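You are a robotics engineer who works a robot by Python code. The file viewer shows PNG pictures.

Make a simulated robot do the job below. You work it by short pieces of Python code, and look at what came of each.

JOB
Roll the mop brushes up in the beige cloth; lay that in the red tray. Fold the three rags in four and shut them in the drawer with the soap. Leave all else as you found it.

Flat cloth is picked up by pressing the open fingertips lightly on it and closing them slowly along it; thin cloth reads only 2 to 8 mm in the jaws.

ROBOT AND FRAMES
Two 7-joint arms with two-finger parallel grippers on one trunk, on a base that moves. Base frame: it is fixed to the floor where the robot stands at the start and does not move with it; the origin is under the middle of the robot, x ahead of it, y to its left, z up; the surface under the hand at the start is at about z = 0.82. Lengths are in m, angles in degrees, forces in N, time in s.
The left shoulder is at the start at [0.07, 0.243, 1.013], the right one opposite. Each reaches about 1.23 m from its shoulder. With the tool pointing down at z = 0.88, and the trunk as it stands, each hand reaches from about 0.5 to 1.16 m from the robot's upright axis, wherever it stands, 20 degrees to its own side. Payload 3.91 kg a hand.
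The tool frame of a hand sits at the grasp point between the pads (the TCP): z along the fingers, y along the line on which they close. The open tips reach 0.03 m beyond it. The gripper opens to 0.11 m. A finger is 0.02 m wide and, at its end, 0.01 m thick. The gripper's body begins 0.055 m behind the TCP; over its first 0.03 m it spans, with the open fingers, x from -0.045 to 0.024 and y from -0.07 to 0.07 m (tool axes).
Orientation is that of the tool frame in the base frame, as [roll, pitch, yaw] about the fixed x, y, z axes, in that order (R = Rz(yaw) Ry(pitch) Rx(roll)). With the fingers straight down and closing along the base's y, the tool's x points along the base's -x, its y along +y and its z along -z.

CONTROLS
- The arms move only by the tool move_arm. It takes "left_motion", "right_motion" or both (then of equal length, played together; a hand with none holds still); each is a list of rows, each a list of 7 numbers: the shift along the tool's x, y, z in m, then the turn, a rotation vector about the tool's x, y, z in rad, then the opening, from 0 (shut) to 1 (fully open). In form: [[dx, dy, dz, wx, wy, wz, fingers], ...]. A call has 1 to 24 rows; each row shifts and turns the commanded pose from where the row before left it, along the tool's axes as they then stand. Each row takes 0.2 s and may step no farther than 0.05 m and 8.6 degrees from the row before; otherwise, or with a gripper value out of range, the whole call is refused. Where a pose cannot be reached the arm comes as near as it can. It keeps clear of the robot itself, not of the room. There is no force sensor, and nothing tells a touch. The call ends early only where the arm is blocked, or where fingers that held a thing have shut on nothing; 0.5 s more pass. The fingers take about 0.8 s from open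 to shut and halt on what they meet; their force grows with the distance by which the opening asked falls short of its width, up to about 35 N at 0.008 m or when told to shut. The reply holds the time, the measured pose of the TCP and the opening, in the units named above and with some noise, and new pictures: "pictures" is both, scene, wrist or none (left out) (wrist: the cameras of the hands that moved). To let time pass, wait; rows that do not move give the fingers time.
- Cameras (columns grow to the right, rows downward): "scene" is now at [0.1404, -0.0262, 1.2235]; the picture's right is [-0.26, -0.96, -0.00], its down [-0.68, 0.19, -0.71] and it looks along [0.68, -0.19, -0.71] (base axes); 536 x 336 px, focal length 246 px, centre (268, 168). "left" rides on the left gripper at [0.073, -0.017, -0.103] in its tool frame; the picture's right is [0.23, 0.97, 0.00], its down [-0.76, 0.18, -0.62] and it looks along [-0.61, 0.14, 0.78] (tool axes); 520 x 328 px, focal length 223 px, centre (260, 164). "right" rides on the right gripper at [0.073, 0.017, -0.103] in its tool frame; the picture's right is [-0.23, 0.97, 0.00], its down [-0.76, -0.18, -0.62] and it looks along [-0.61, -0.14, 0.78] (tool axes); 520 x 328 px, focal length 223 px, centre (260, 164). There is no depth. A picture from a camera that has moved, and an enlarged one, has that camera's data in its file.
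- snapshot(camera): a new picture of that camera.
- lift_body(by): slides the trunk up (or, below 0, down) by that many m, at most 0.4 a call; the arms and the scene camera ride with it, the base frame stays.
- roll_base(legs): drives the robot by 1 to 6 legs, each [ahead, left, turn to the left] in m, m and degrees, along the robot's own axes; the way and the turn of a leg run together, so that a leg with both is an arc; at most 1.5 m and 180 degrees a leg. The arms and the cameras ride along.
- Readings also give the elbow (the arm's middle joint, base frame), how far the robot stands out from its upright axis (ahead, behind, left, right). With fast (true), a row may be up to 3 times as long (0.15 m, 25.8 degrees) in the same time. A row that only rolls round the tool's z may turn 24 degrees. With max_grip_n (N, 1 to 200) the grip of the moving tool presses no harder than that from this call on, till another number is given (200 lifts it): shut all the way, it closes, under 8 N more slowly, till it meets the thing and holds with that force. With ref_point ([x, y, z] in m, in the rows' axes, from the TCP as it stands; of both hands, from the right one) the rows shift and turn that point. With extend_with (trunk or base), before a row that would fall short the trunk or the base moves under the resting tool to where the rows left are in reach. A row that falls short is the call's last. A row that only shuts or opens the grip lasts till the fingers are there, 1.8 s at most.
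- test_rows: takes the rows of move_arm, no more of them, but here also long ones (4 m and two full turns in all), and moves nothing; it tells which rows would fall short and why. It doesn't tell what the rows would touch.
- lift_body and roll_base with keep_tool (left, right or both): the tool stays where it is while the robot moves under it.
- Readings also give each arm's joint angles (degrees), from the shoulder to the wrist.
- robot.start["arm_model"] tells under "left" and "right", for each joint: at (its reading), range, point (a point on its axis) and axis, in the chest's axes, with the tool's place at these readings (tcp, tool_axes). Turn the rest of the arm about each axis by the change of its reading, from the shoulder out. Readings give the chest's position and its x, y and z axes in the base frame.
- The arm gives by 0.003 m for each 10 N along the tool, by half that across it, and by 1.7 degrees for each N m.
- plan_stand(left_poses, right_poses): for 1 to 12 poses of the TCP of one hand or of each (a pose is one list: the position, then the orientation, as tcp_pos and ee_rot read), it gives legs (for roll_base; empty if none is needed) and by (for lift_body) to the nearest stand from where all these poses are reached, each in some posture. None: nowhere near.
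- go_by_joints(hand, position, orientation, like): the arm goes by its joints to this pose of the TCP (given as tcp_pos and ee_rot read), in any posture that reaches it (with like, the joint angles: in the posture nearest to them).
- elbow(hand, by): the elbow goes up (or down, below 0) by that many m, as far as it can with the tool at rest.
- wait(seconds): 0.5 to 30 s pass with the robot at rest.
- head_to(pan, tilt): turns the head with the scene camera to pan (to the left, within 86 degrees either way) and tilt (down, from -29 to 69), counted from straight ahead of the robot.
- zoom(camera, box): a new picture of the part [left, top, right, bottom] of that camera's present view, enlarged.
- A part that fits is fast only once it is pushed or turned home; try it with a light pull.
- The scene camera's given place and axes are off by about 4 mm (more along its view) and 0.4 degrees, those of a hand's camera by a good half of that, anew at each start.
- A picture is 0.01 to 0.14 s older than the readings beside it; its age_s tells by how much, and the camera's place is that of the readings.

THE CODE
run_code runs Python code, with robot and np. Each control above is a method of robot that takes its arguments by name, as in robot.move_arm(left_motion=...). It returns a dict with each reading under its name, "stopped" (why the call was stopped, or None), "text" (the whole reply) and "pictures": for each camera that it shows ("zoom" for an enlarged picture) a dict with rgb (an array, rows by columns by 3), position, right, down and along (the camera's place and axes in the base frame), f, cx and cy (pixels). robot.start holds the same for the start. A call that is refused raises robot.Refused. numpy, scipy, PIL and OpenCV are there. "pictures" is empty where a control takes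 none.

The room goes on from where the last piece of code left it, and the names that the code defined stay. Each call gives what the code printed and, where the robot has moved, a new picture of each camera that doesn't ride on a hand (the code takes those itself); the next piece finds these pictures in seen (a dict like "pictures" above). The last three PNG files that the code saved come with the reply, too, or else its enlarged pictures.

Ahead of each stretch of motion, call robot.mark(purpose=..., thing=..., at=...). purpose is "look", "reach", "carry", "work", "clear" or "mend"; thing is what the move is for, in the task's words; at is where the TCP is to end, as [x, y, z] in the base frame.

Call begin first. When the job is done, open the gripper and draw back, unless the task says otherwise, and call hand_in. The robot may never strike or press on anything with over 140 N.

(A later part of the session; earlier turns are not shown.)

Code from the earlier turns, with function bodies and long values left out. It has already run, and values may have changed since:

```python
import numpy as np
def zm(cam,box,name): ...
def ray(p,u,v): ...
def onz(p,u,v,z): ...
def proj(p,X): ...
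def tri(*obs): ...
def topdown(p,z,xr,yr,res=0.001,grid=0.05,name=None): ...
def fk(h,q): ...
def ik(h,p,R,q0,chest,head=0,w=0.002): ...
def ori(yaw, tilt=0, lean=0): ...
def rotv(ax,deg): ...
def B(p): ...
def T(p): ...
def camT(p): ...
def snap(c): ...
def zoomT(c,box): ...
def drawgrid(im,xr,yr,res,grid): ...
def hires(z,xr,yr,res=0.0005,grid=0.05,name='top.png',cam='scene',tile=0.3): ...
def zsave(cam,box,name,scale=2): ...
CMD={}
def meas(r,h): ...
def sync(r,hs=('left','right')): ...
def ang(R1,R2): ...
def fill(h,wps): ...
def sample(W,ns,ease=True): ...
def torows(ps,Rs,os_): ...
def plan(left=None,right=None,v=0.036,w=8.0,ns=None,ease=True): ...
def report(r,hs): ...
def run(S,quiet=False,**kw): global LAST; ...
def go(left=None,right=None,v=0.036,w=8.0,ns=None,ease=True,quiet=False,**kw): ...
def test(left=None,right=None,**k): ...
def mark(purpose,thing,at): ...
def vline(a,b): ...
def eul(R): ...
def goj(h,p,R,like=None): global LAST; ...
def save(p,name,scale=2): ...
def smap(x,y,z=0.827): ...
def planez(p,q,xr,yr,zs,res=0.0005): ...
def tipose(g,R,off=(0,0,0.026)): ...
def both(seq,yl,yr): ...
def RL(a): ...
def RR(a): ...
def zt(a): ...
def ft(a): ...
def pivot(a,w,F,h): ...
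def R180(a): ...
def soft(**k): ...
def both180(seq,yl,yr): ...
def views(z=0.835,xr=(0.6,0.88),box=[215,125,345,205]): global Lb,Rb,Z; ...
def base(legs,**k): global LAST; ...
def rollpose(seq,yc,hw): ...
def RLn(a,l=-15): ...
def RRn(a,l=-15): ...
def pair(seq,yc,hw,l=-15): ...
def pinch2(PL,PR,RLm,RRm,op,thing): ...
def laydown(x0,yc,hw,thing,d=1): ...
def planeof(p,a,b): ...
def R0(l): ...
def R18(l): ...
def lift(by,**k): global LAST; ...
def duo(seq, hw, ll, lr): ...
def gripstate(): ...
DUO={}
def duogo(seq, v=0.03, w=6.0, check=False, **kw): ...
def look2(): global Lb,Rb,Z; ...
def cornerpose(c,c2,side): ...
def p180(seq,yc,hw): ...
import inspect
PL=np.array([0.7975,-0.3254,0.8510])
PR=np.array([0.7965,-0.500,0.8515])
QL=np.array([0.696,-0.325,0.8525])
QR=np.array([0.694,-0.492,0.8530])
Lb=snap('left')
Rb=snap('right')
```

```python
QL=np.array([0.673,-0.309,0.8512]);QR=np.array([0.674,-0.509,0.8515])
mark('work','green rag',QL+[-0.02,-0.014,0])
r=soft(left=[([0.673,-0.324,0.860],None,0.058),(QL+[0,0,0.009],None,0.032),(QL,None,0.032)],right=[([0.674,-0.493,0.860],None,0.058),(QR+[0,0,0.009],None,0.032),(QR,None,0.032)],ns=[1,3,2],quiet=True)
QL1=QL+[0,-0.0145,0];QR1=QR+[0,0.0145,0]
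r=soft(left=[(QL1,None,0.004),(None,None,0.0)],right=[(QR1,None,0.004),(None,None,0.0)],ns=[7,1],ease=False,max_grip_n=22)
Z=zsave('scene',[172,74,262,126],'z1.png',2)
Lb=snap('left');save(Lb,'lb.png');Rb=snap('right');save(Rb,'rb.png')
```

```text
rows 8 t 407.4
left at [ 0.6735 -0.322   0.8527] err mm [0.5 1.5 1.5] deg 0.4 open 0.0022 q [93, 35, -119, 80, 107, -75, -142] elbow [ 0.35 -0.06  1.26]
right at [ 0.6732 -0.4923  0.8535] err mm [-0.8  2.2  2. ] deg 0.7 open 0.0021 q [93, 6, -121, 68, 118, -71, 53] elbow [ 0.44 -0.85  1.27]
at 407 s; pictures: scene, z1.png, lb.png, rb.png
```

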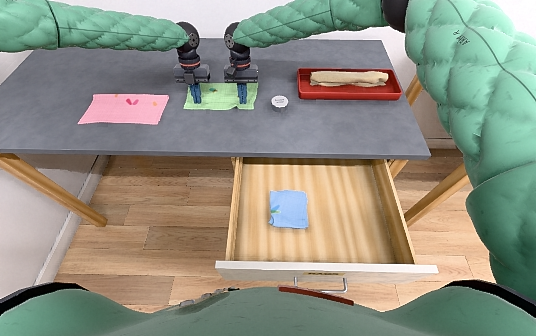

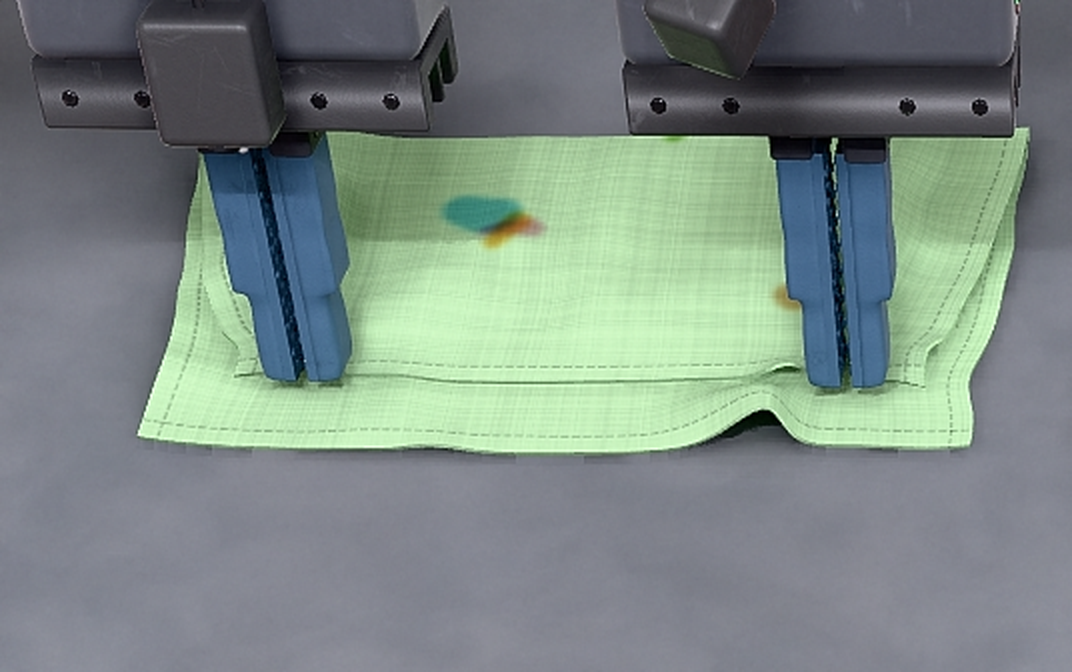

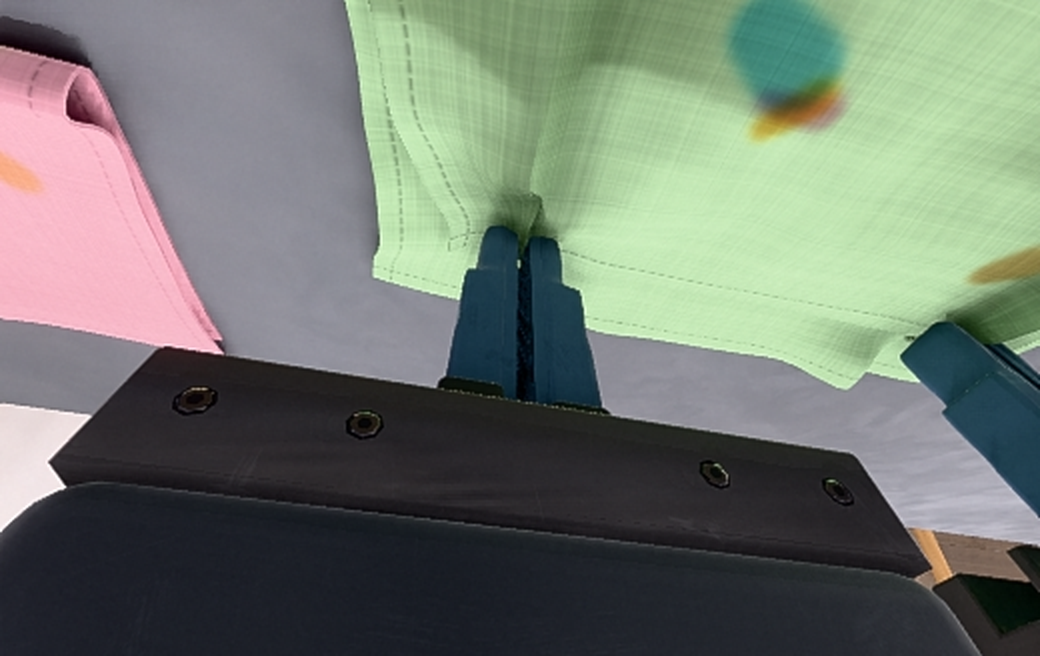

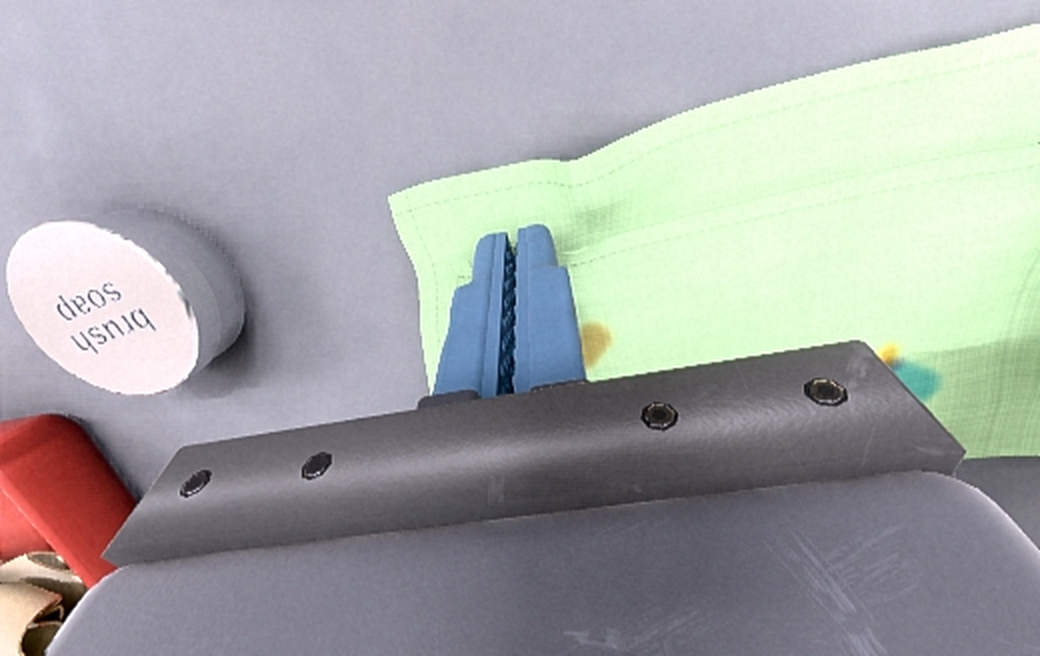

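```python
r=soft(left=[(QL1+[0.004,0,0.035],),(QL1+[-0.003,0,0.055],),(QL1+[-0.016,0,0.035],),(QL1+[-0.020,0,0.010],)],right=[(QR1+[0.004,0,0.035],),(QR1+[-0.003,0,0.055],),(QR1+[-0.015,0,0.035],),(QR1+[-0.019,0,0.010],)],ns=[2,2,2,2])
Z=zsave('scene',[172,74,262,126],'z1.png',2)
Lb=snap('left');save(Lb,'lb.png');Rb=snap('right');save(Rb,'rb.png')
```

```text
rows 8 t 409.6
left at [ 0.6521 -0.3223  0.8591] err mm [-0.9  1.2 -2.1] deg 0.3 open 0.0022 q [94, 37, -120, 84, 106, -74, -140] elbow [ 0.34 -0.04  1.28]
right at [ 0.6533 -0.4931  0.8598] err mm [-1.7  1.4 -1.7] deg 0.6 open 0.0021 q [94, 8, -122, 72, 118, -69, 56] elbow [ 0.44 -0.87  1.28]
at 410 s; pictures: scene, z1.png, lb.png, rb.png
```

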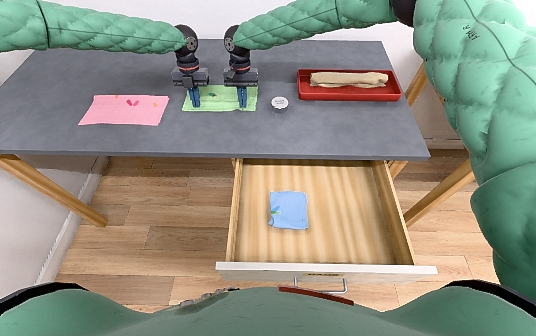

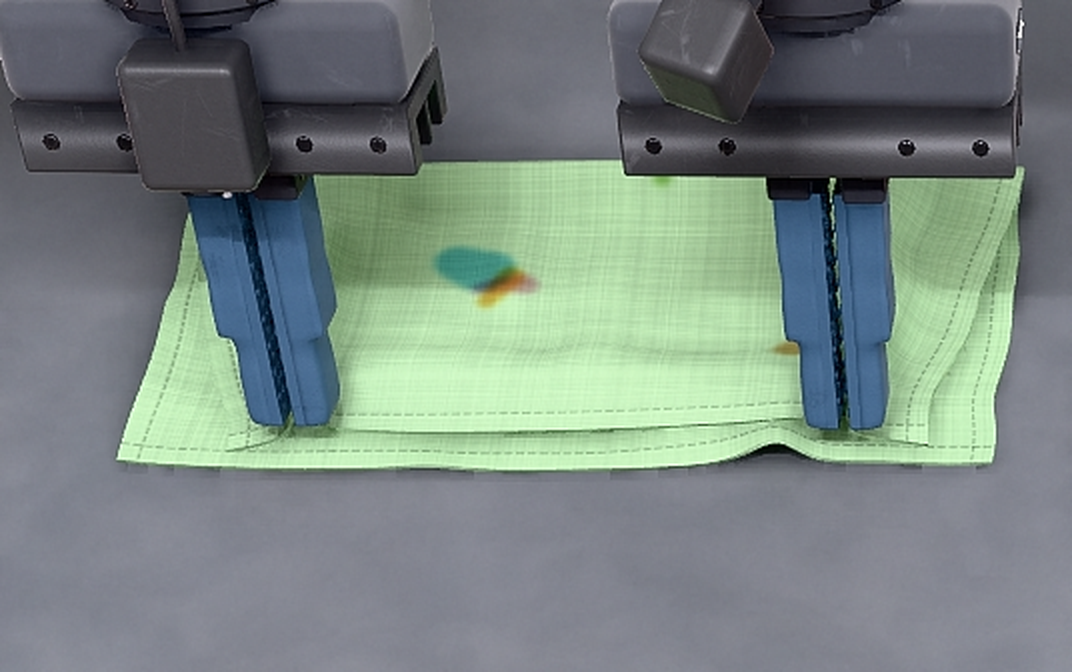

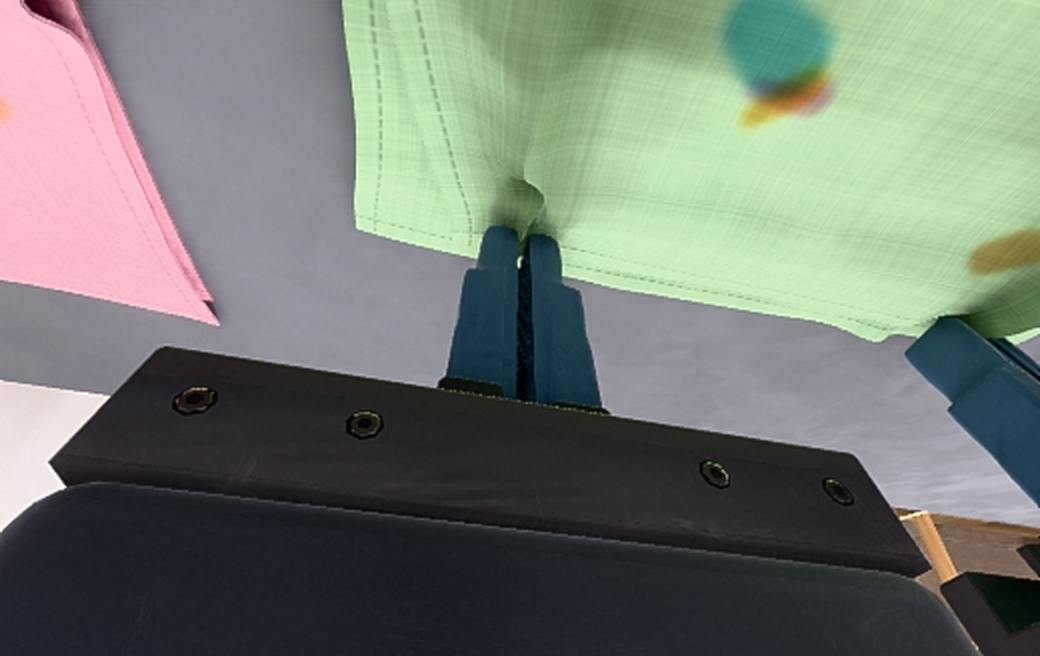

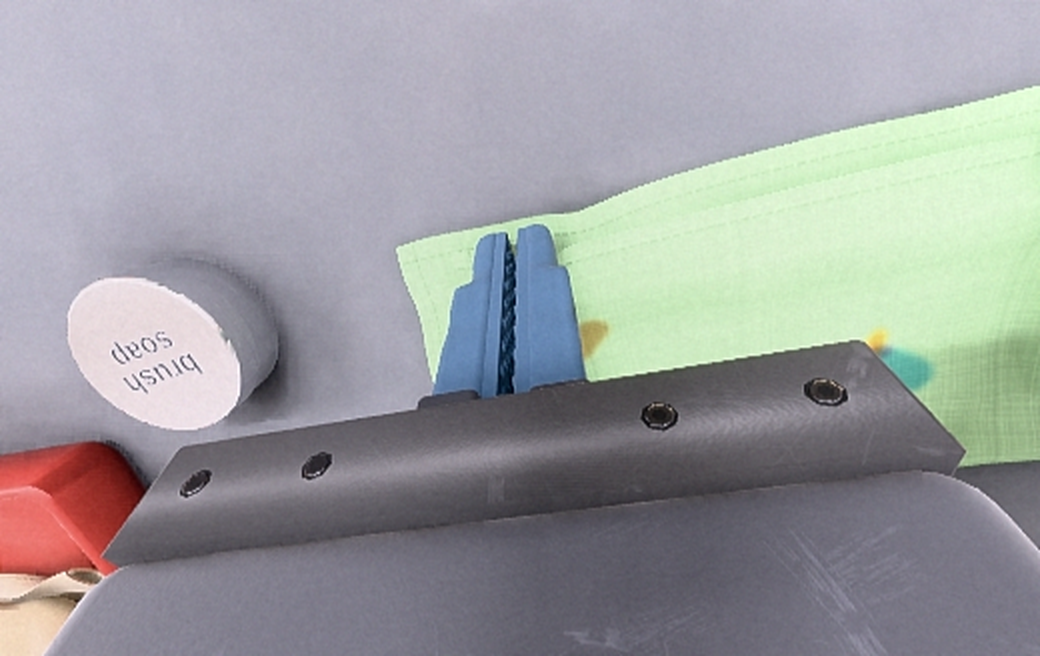

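```python
A=QL1+[-0.020,0,0.0003];Bq=QR1+[-0.019,0,0.0003]
mark('clear','green rag',A+[0,0.0145,0])
r=soft(left=[(A,None,0.0),(A+[0,0.0145,0],None,0.032)],right=[(Bq,None,0.0),(Bq+[0,-0.0145,0],None,0.032)],ns=[1,6],ease=False,quiet=True)
Lw=[(A+[0.002,0.0145,0.022],None,0.032),([0.73,-0.345,0.895],R0(-12),0.036),([0.765,-0.41,0.885],R0(-8),0.04)]
Rw=[(Bq+[-0.001,-0.0145,0.022],R180(10),0.032),([0.63,-0.475,0.895],R180(-15),0.036),([0.622,-0.41,0.885],R180(-25),0.04)]
test(left=Lw,right=Rw)
mark('reach','green rag',Lw[-1][0])
r=soft(left=Lw,right=Rw,v=[0.012,0.028,0.025])
Z=zsave('scene',[172,74,262,126],'z1.png',2)
Lb=snap('left');save(Lb,'lb.png');Rb=snap('right');save(Rb,'rb.png')
```

```text
8 rows; every row is in reach
rows 9 t 413.9
left at [ 0.7641 -0.4095  0.8832] err mm [-0.9  0.5 -1.8] deg 0.4 open 0.0406 q [92, 25, -116, 68, 106, -73, -142] elbow [ 0.39 -0.15  1.27]
right at [ 0.6208 -0.4083  0.8828] err mm [-1.2  1.7 -2.2] deg 0.6 open 0.0384 q [101, 2, -127, 91, 71, -55, 102] elbow [ 0.44 -0.81  1.35]
at 414 s; pictures: scene, z1.png, lb.png, rb.png
```

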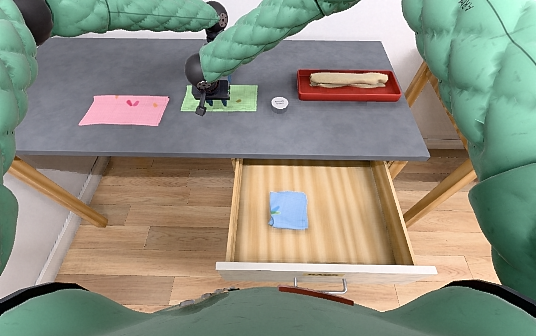

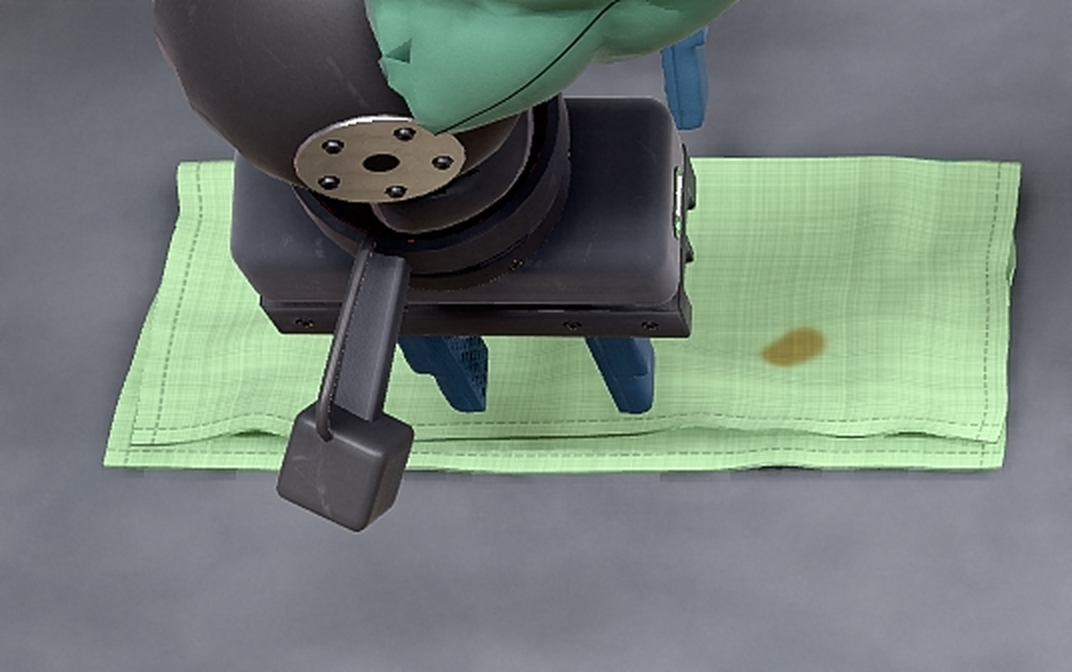

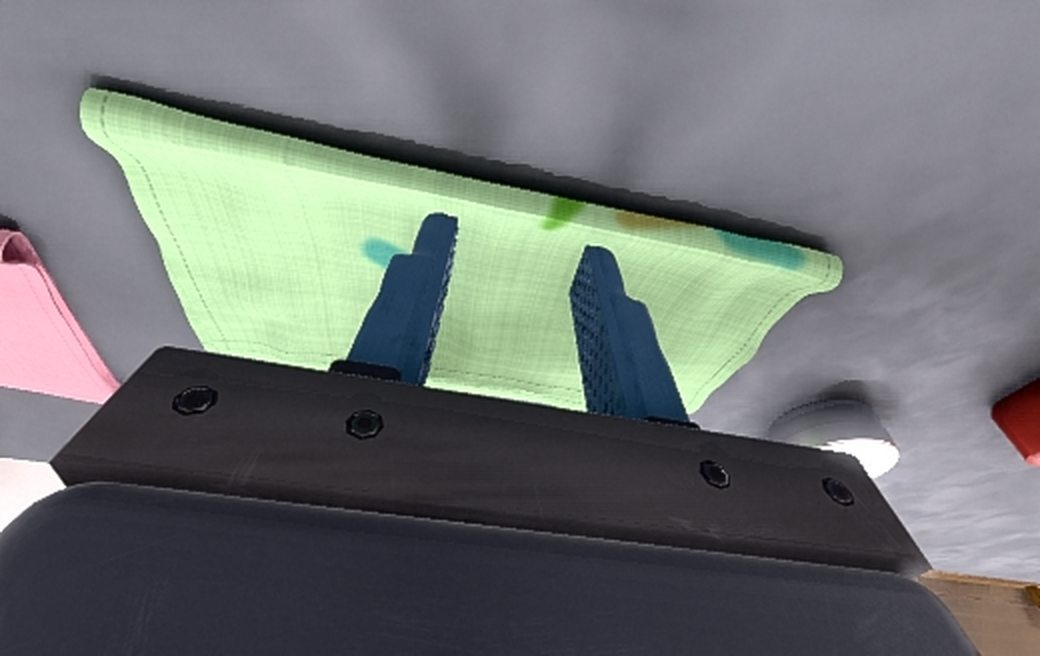

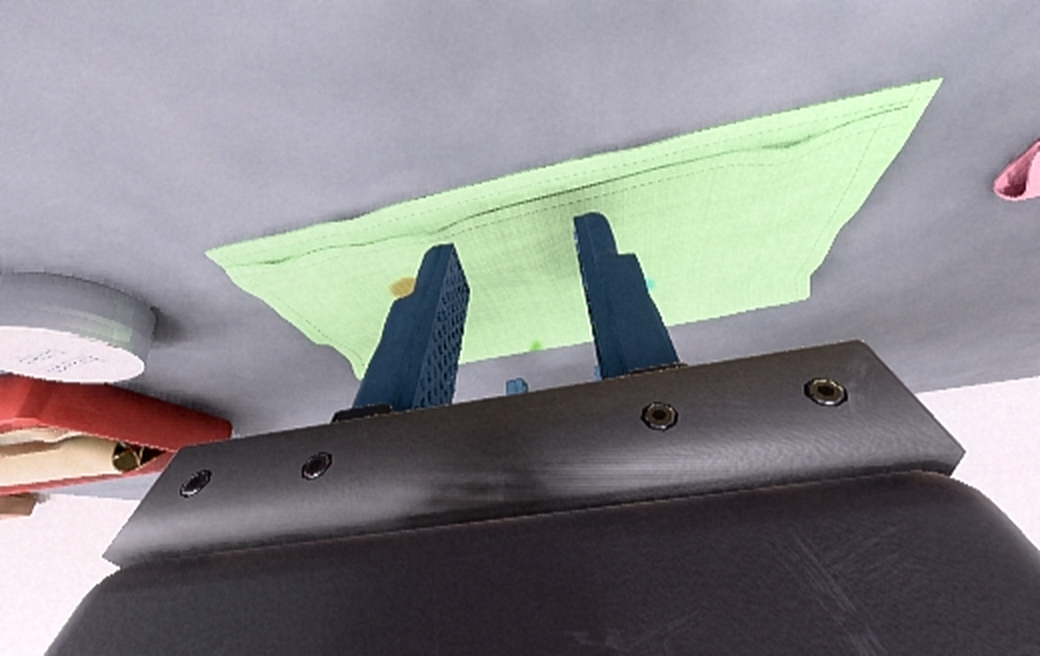

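```python
for nm,p,pts,z in (('L crease foot',Lb,[(92,88),(838,256),(450,172),(600,205)],0.824),('L crease top',Lb,[(82,128),(840,285),(450,200),(590,230)],0.838),('R hem',Rb,[(942,78),(205,253),(450,192),(600,155)],0.822),('R top hem',Rb,[(909,106),(222,267),(455,224),(590,186)],0.825)):
    for u,v in pts: print(nm,np.round(onz(p,u/2,v/2,z),4))
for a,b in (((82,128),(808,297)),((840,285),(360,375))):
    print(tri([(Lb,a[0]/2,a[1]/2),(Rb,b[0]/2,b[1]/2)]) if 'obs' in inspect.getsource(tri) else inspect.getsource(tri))
```

```text
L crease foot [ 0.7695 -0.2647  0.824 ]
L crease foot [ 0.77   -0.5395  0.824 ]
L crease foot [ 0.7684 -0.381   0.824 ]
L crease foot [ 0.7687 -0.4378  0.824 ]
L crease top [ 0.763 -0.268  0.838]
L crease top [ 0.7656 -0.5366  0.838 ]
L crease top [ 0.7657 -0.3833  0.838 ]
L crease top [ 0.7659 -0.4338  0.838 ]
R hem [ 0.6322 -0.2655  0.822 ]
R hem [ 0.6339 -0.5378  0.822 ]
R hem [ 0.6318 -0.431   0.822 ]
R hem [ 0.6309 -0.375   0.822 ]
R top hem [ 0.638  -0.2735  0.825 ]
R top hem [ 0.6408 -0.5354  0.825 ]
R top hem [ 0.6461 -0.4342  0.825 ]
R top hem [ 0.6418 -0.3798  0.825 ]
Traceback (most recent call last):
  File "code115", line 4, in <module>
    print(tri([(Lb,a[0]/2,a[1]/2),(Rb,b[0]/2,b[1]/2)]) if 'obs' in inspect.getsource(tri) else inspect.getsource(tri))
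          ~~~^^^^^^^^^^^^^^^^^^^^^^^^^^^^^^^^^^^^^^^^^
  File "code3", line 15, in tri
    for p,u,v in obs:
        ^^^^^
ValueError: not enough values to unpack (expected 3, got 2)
at 414 s; pictures: none, as the robot has not moved
```

```python
PL=np.array([0.7705,-0.402,0.8503]);PR=np.array([0.6328,-0.403,0.8500])
mark('reach','green rag',PL)
r=go(left=[(PL+[0.007,0,0.016],R0(-8),0.04),(PL+[0.002,0,0.005],),(PL,)],right=[(PR+[-0.003,0,0.016],R180(-25),0.04),(PR+[0,0,0.006],),(PR,)],ns=[2,2,1])
Lb=snap('left');save(Lb,'lb.png');Rb=snap('right');save(Rb,'rb.png')
```

```text
rows 5 t 415.7
left at [ 0.7692 -0.4013  0.8508] err mm [-1.3  0.7  0.5] deg 0.2 open 0.04 q [90, 24, -116, 64, 106, -72, -145] elbow [ 0.4  -0.15  1.25]
right at [ 0.6313 -0.4018  0.8528] err mm [-1.5  1.2  2.8] deg 0.8 open 0.0384 q [96, 2, -124, 87, 68, -56, 100] elbow [ 0.44 -0.81  1.3 ]
at 416 s; pictures: scene, lb.png, rb.png
```

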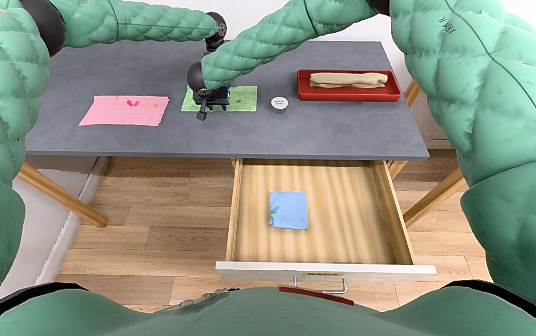

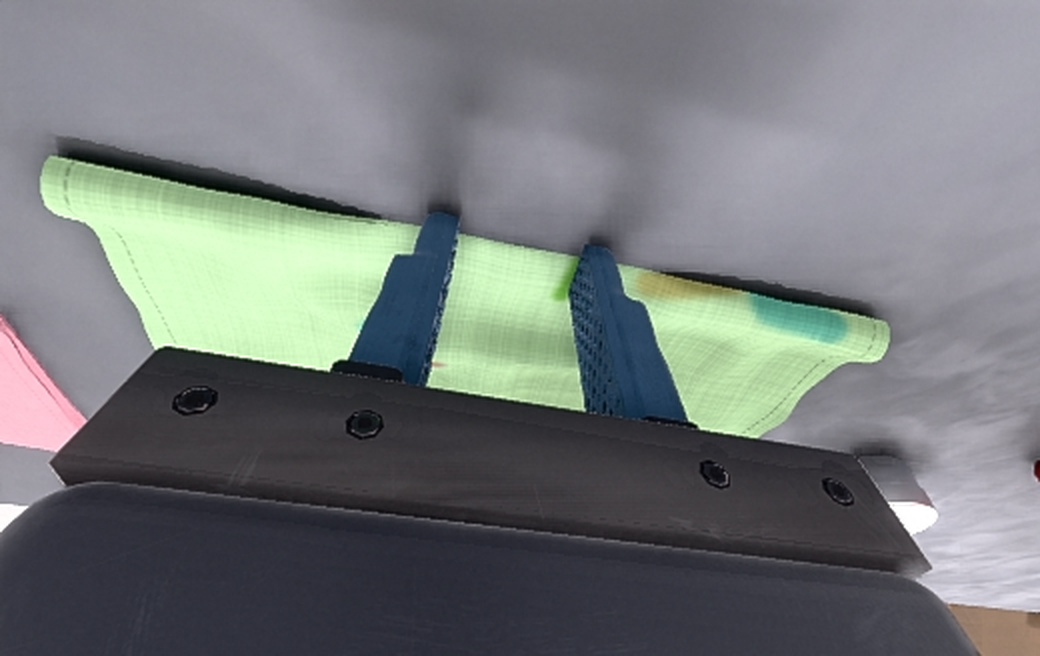

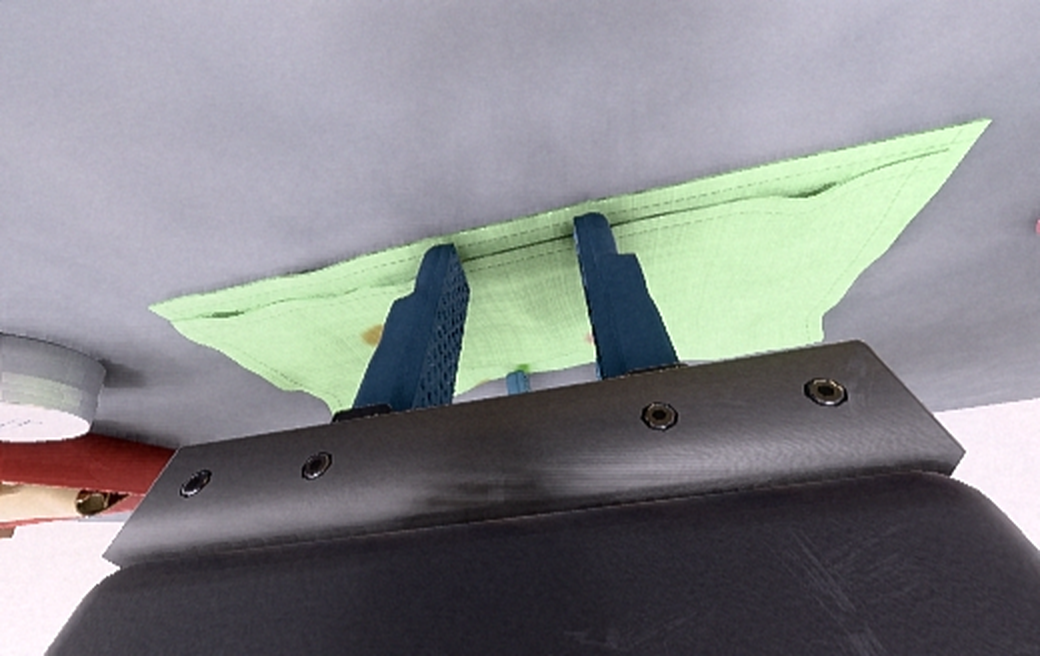

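```python
PL2=PL+[0,0,-0.0015]
mark('work','green rag',PL2)
r=soft(left=[(PL2,None,0.037),(PL2,None,0.004),(None,None,0.0)],right=[(PR,None,0.037),(PR,None,0.004),(None,None,0.0)],ns=[1,6,1],ease=False,max_grip_n=22)
Z=zsave('scene',[172,74,262,126],'z1.png',2)
Lb=snap('left');save(Lb,'lb.png');Rb=snap('right');save(Rb,'rb.png')
```

```text
rows 8 t 417.7
left at [ 0.7701 -0.4003  0.8507] err mm [-0.4  1.7  1.9] deg 0.2 open 0.0031 q [90, 24, -116, 64, 106, -72, -145] elbow [ 0.4  -0.15  1.24]
right at [ 0.6317 -0.4011  0.8528] err mm [-1.1  1.9  2.8] deg 0.9 open 0.0046 q [96, 2, -124, 87, 68, -57, 100] elbow [ 0.44 -0.81  1.3 ]
at 418 s; pictures: scene, z1.png, lb.png, rb.png
```

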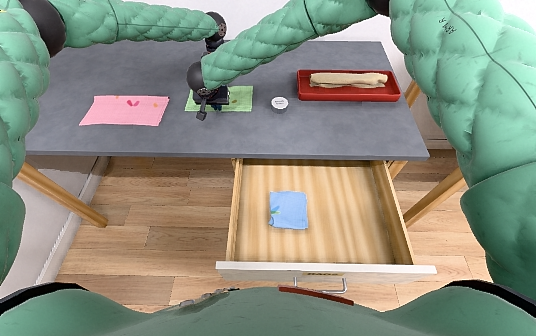

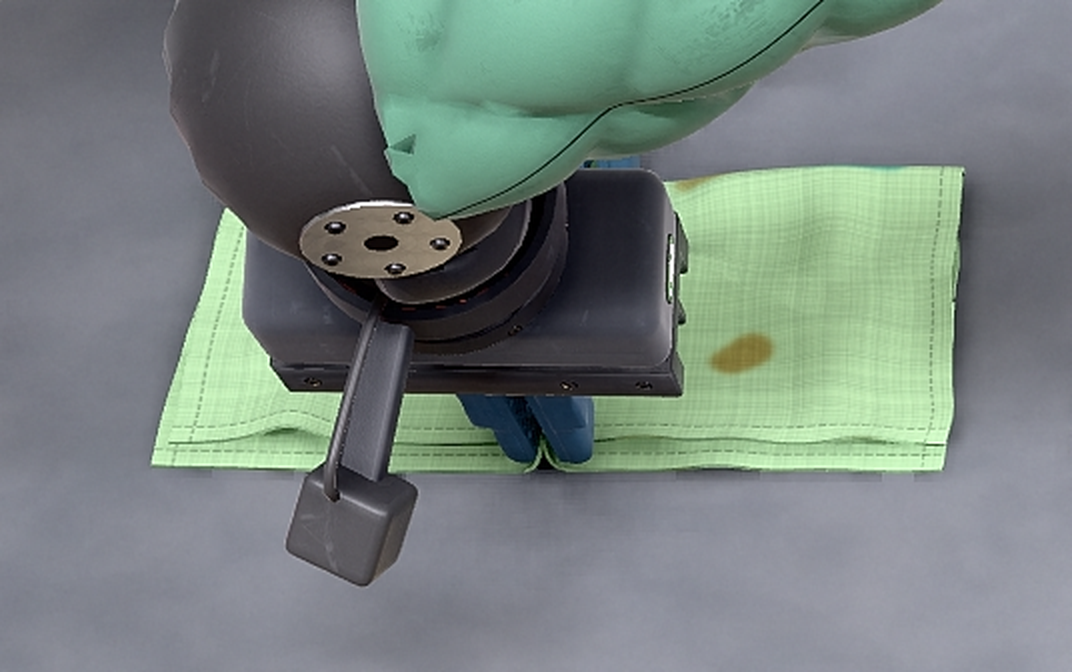

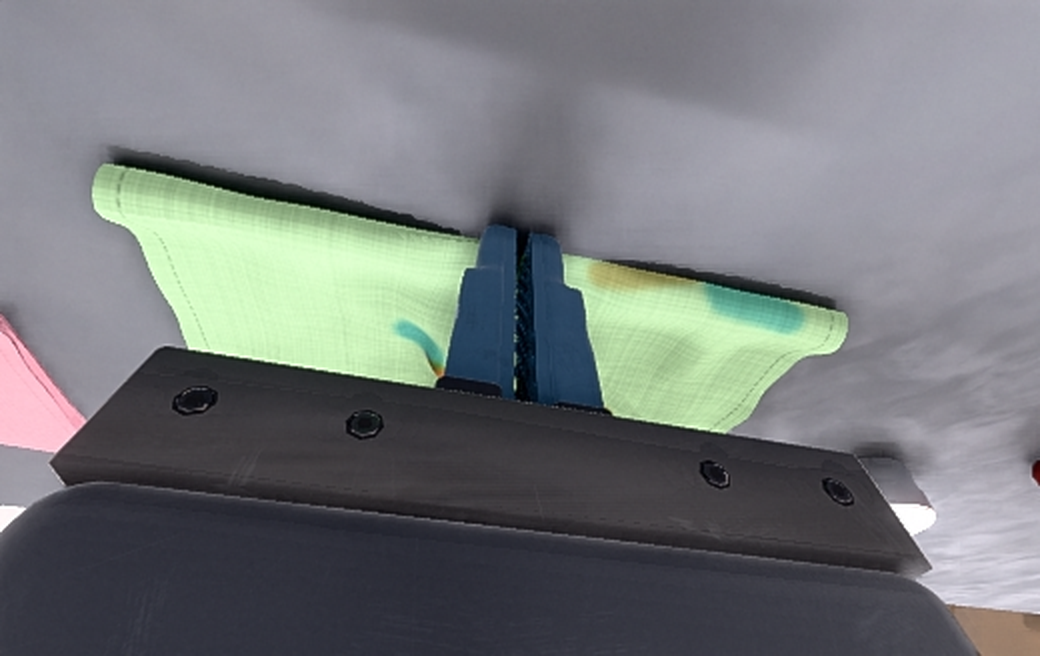

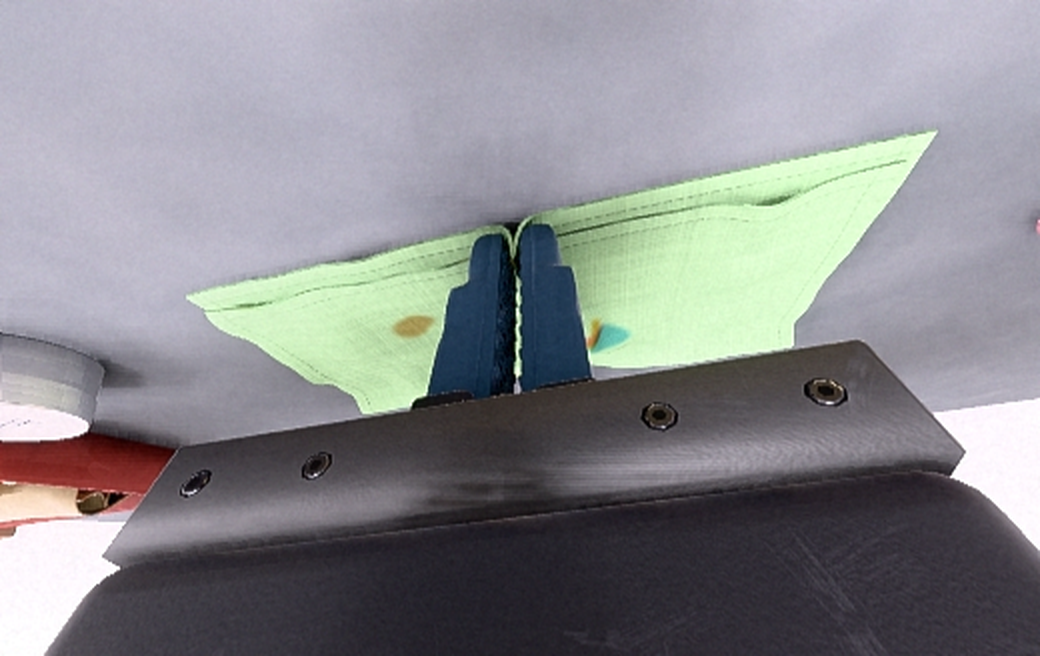

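```python
c,hw,psi=gripstate();print(c,hw,psi)
DUO['s']=np.r_[c,psi,0,-8,-25,hw]
seqA=[([c[0],c[1],0.90],psi,0),([c[0]-0.015,-0.42,0.99],8,0,(-8,-22))]
YD=-0.812
seqB=[([0.60,-0.58,1.01],50,-6,(-10,-16)),([0.45,-0.76,0.99],85,-16,(-14,-8)),([0.405,YD,0.90],90,-24,(-15,-4))]
seqC=[([0.405,YD,0.81],90,-28),([0.432,YD,0.768],90,-42),([0.40,YD,0.752],90,-40),([0.355,YD,0.738],90,-36),([0.318,YD,0.712],90,-35),([0.283,YD,0.672],90,-33),([0.262,YD,0.650],90,-31)]
duogo(seqA+seqB+seqC,check=True)
mark('work','green rag',seqA[-1][0])
r=duogo(seqA,v=[0.018,0.024])
Z=zsave('scene',[150,20,290,130],'z1.png',2)
Lb=snap('left');save(Lb,'lb.png');Rb=snap('right');save(Rb,'rb.png')
```

```text
[ 0.7053 -0.4025  0.8247] 0.06515874494162166 0.43973623120481264
43 every row is in reach
rows 9 t 420.7
left at [ 0.7533 -0.4101  1.0138] err mm [-1.5  0.8 -1.4] deg 0.1 open 0.0034 q [100, 28, -114, 74, 110, -79, -132] elbow [ 0.38 -0.12  1.34]
right at [ 0.6165 -0.4285  1.0126] err mm [-3.2  1.5 -1.9] deg 0.5 open 0.0042 q [107, 9, -118, 97, 80, -60, 85] elbow [ 0.42 -0.88  1.41]
at 421 s; pictures: scene, z1.png, lb.png, rb.png
```

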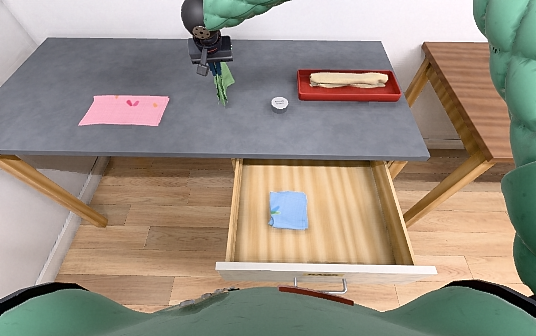

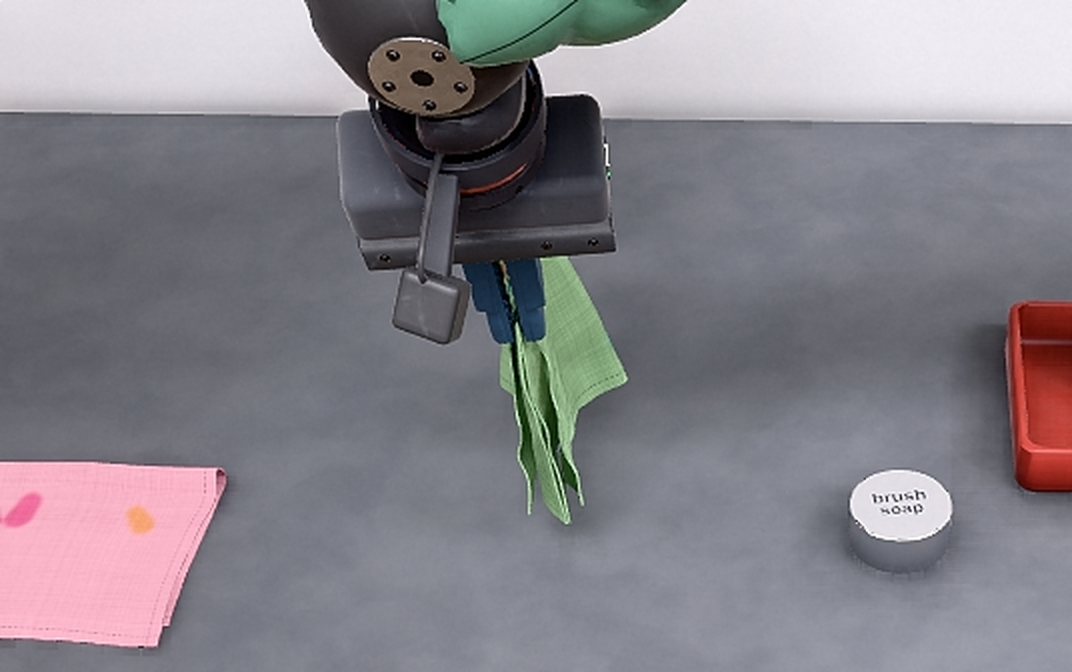

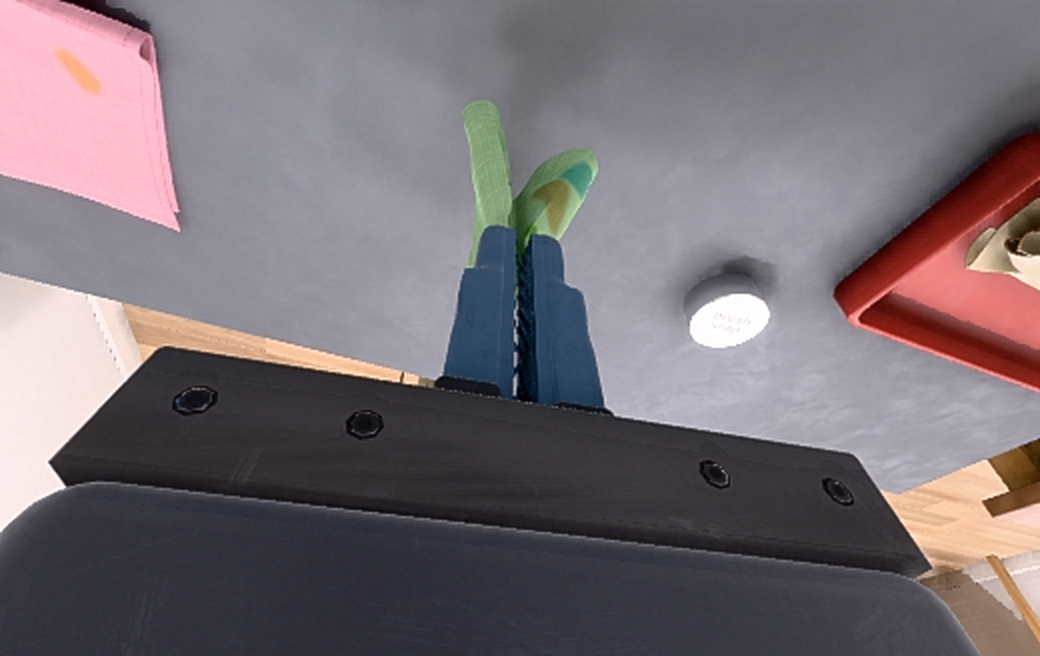

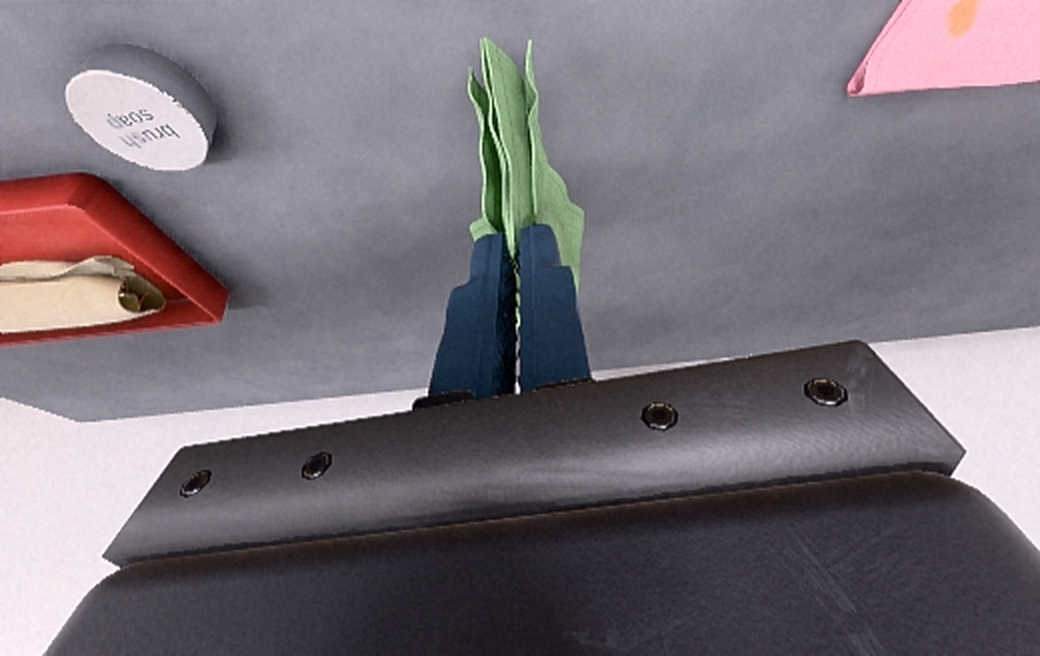

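```python
mark('carry','green rag',seqB[-1][0])
r=duogo(seqB,v=[0.04,0.04,0.032],w=7)
Z=zsave('scene',[250,100,440,260],'z1.png',2)
Lb=snap('left');save(Lb,'lb.png');Rb=snap('right');save(Rb,'rb.png')
```

```text
rows 17 t 425.6
left at [ 0.3937 -0.742   0.9202] err mm [-1.1  1.8 -2.7] deg 0.4 open 0.0034 q [103, 9, -123, 123, 50, -55, 36] elbow [ 0.42 -0.28  1.37]
right at [ 0.3911 -0.873   0.92  ] err mm [-3.7  2.4 -3. ] deg 0.7 open 0.0041 q [96, 68, -122, 139, 45, -63, -7] elbow [ 0.14 -1.32  1.27]
at 427 s; pictures: scene, z1.png, lb.png, rb.png
```

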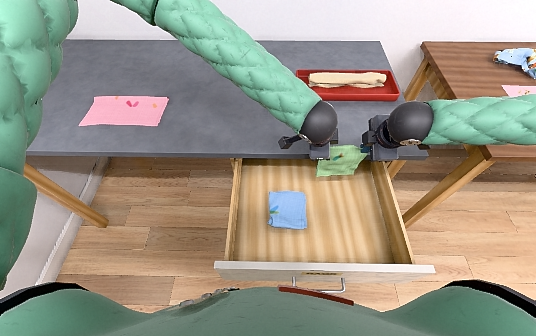

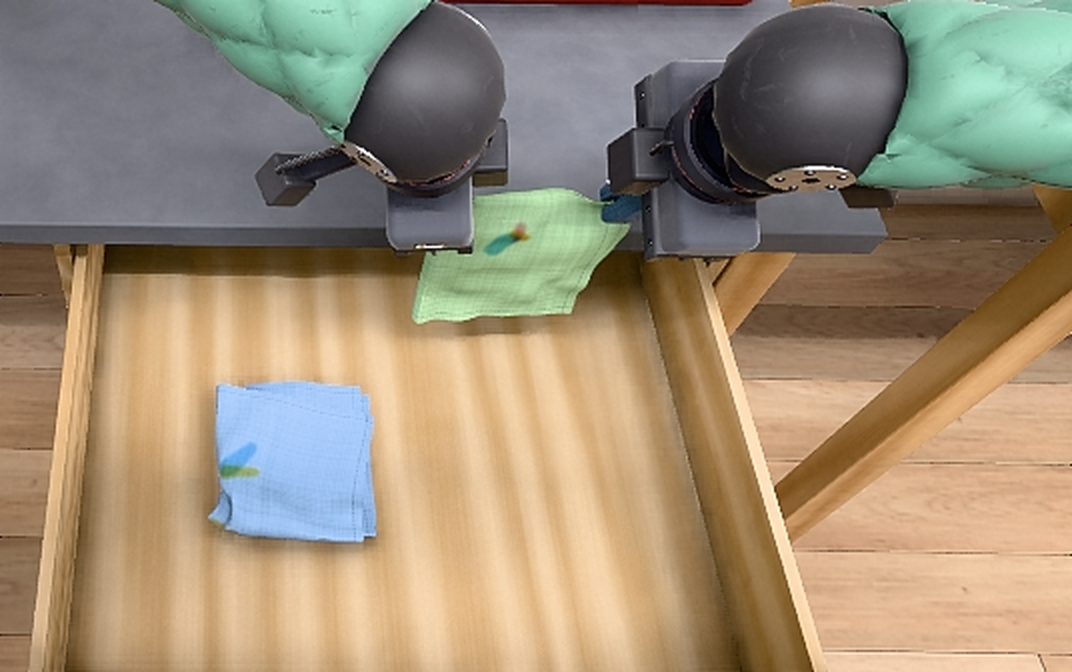

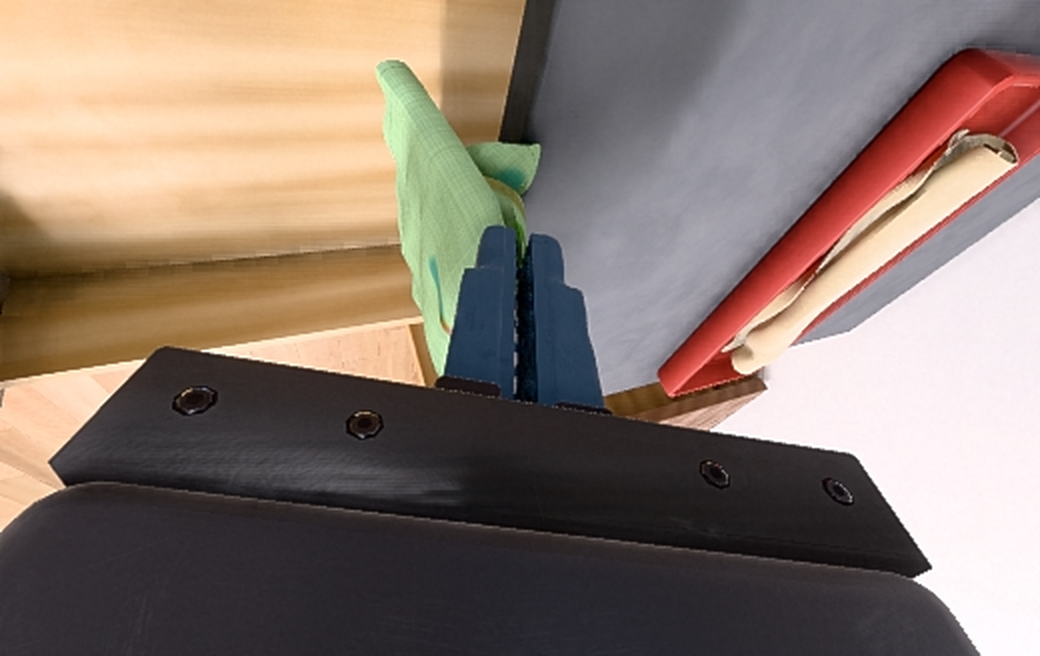

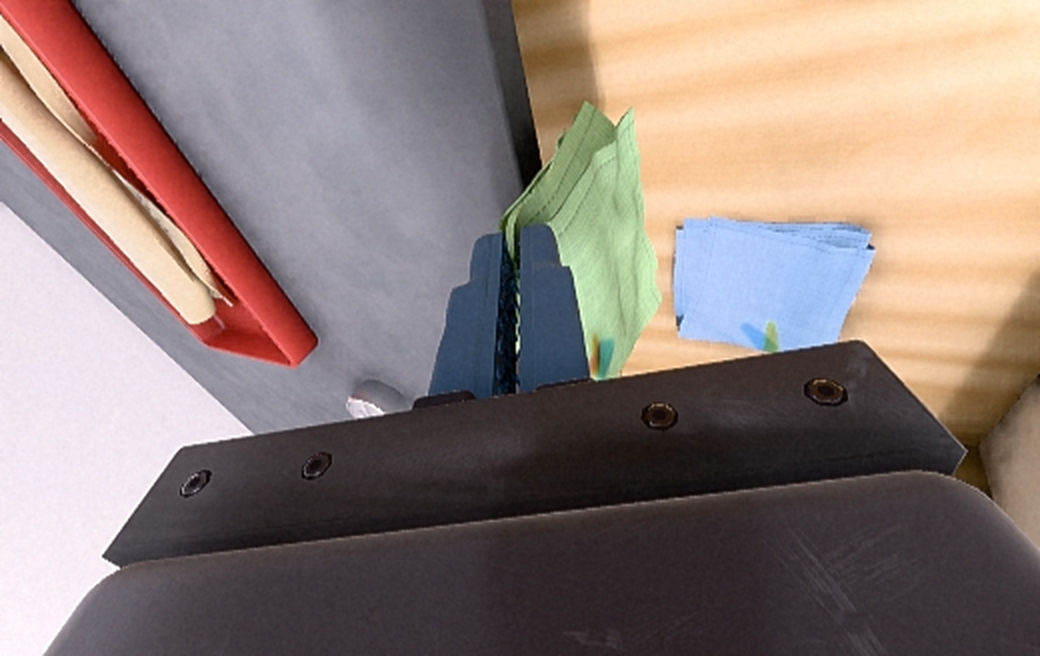

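```python
print(tri((Lb,383/2,63/2),(Z,415/2,322/2)))
print(tri((Rb,632/2,108/2),(Z,571/2,314/2)))
print(onz(Lb,538/2,146/2,0.825),onz(Lb,538/2,146/2,0.80),onz(Lb,538/2,146/2,0.84))
Zl=zsave('left',[220,50,300,120],'lb.png',2)
```

```text
(array([ 0.3806, -0.7436,  0.7817]), [0.0006, 0.0006])
(array([ 0.3975, -0.871 ,  0.7657]), [0.0016, 0.0016])
[ 0.4408 -0.7557  0.825 ] [ 0.4555 -0.7729  0.8   ] [ 0.4319 -0.7454  0.84  ]
at 427 s; pictures: lb.png
```

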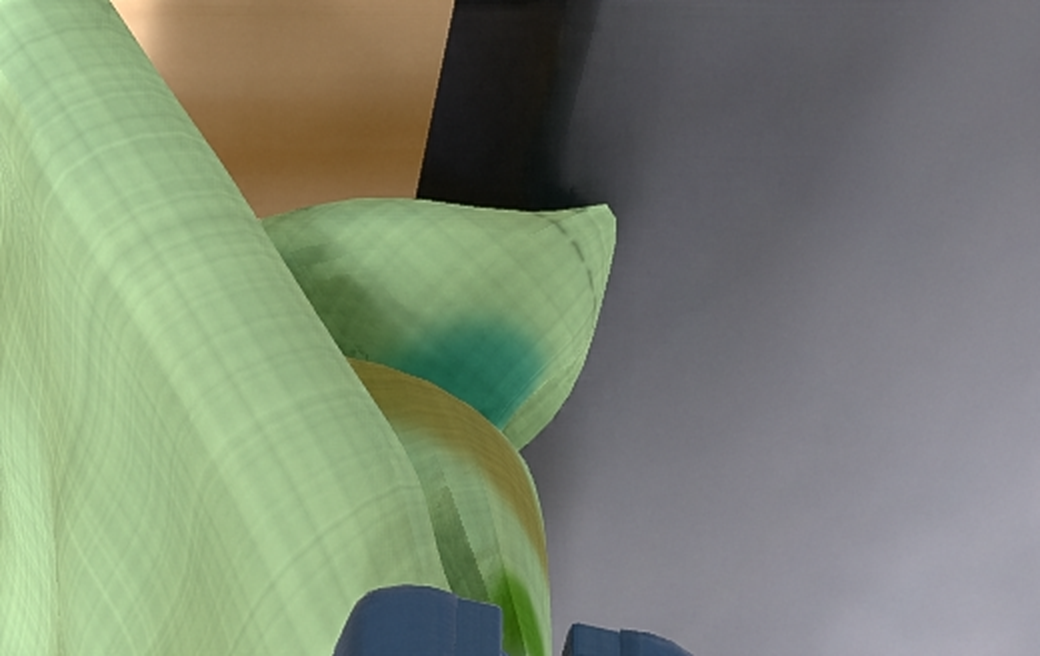

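```python
s1=[([0.362,YD,0.895],90,-12)]
duogo(s1,check=True)
mark('carry','green rag',s1[-1][0])
r=duogo(s1,v=0.016)
Z=zsave('scene',[250,100,440,260],'z1.png',2)
Lb=snap('left');save(Lb,'lb.png');Rb=snap('right');save(Rb,'rb.png')
```

```text
2 every row is in reach
rows 3 t 427.6
left at [ 0.3557 -0.7426  0.9169] err mm [-1.1  1.2 -2.6] deg 0.1 open 0.0034 q [103, 10, -122, 123, 63, -50, 32] elbow [ 0.42 -0.28  1.37]
right at [ 0.3532 -0.8725  0.9169] err mm [-3.6  2.9 -2.7] deg 0.7 open 0.0041 q [98, 68, -122, 139, 60, -65, -12] elbow [ 0.14 -1.32  1.27]
at 430 s; pictures: scene, z1.png, lb.png, rb.png
```

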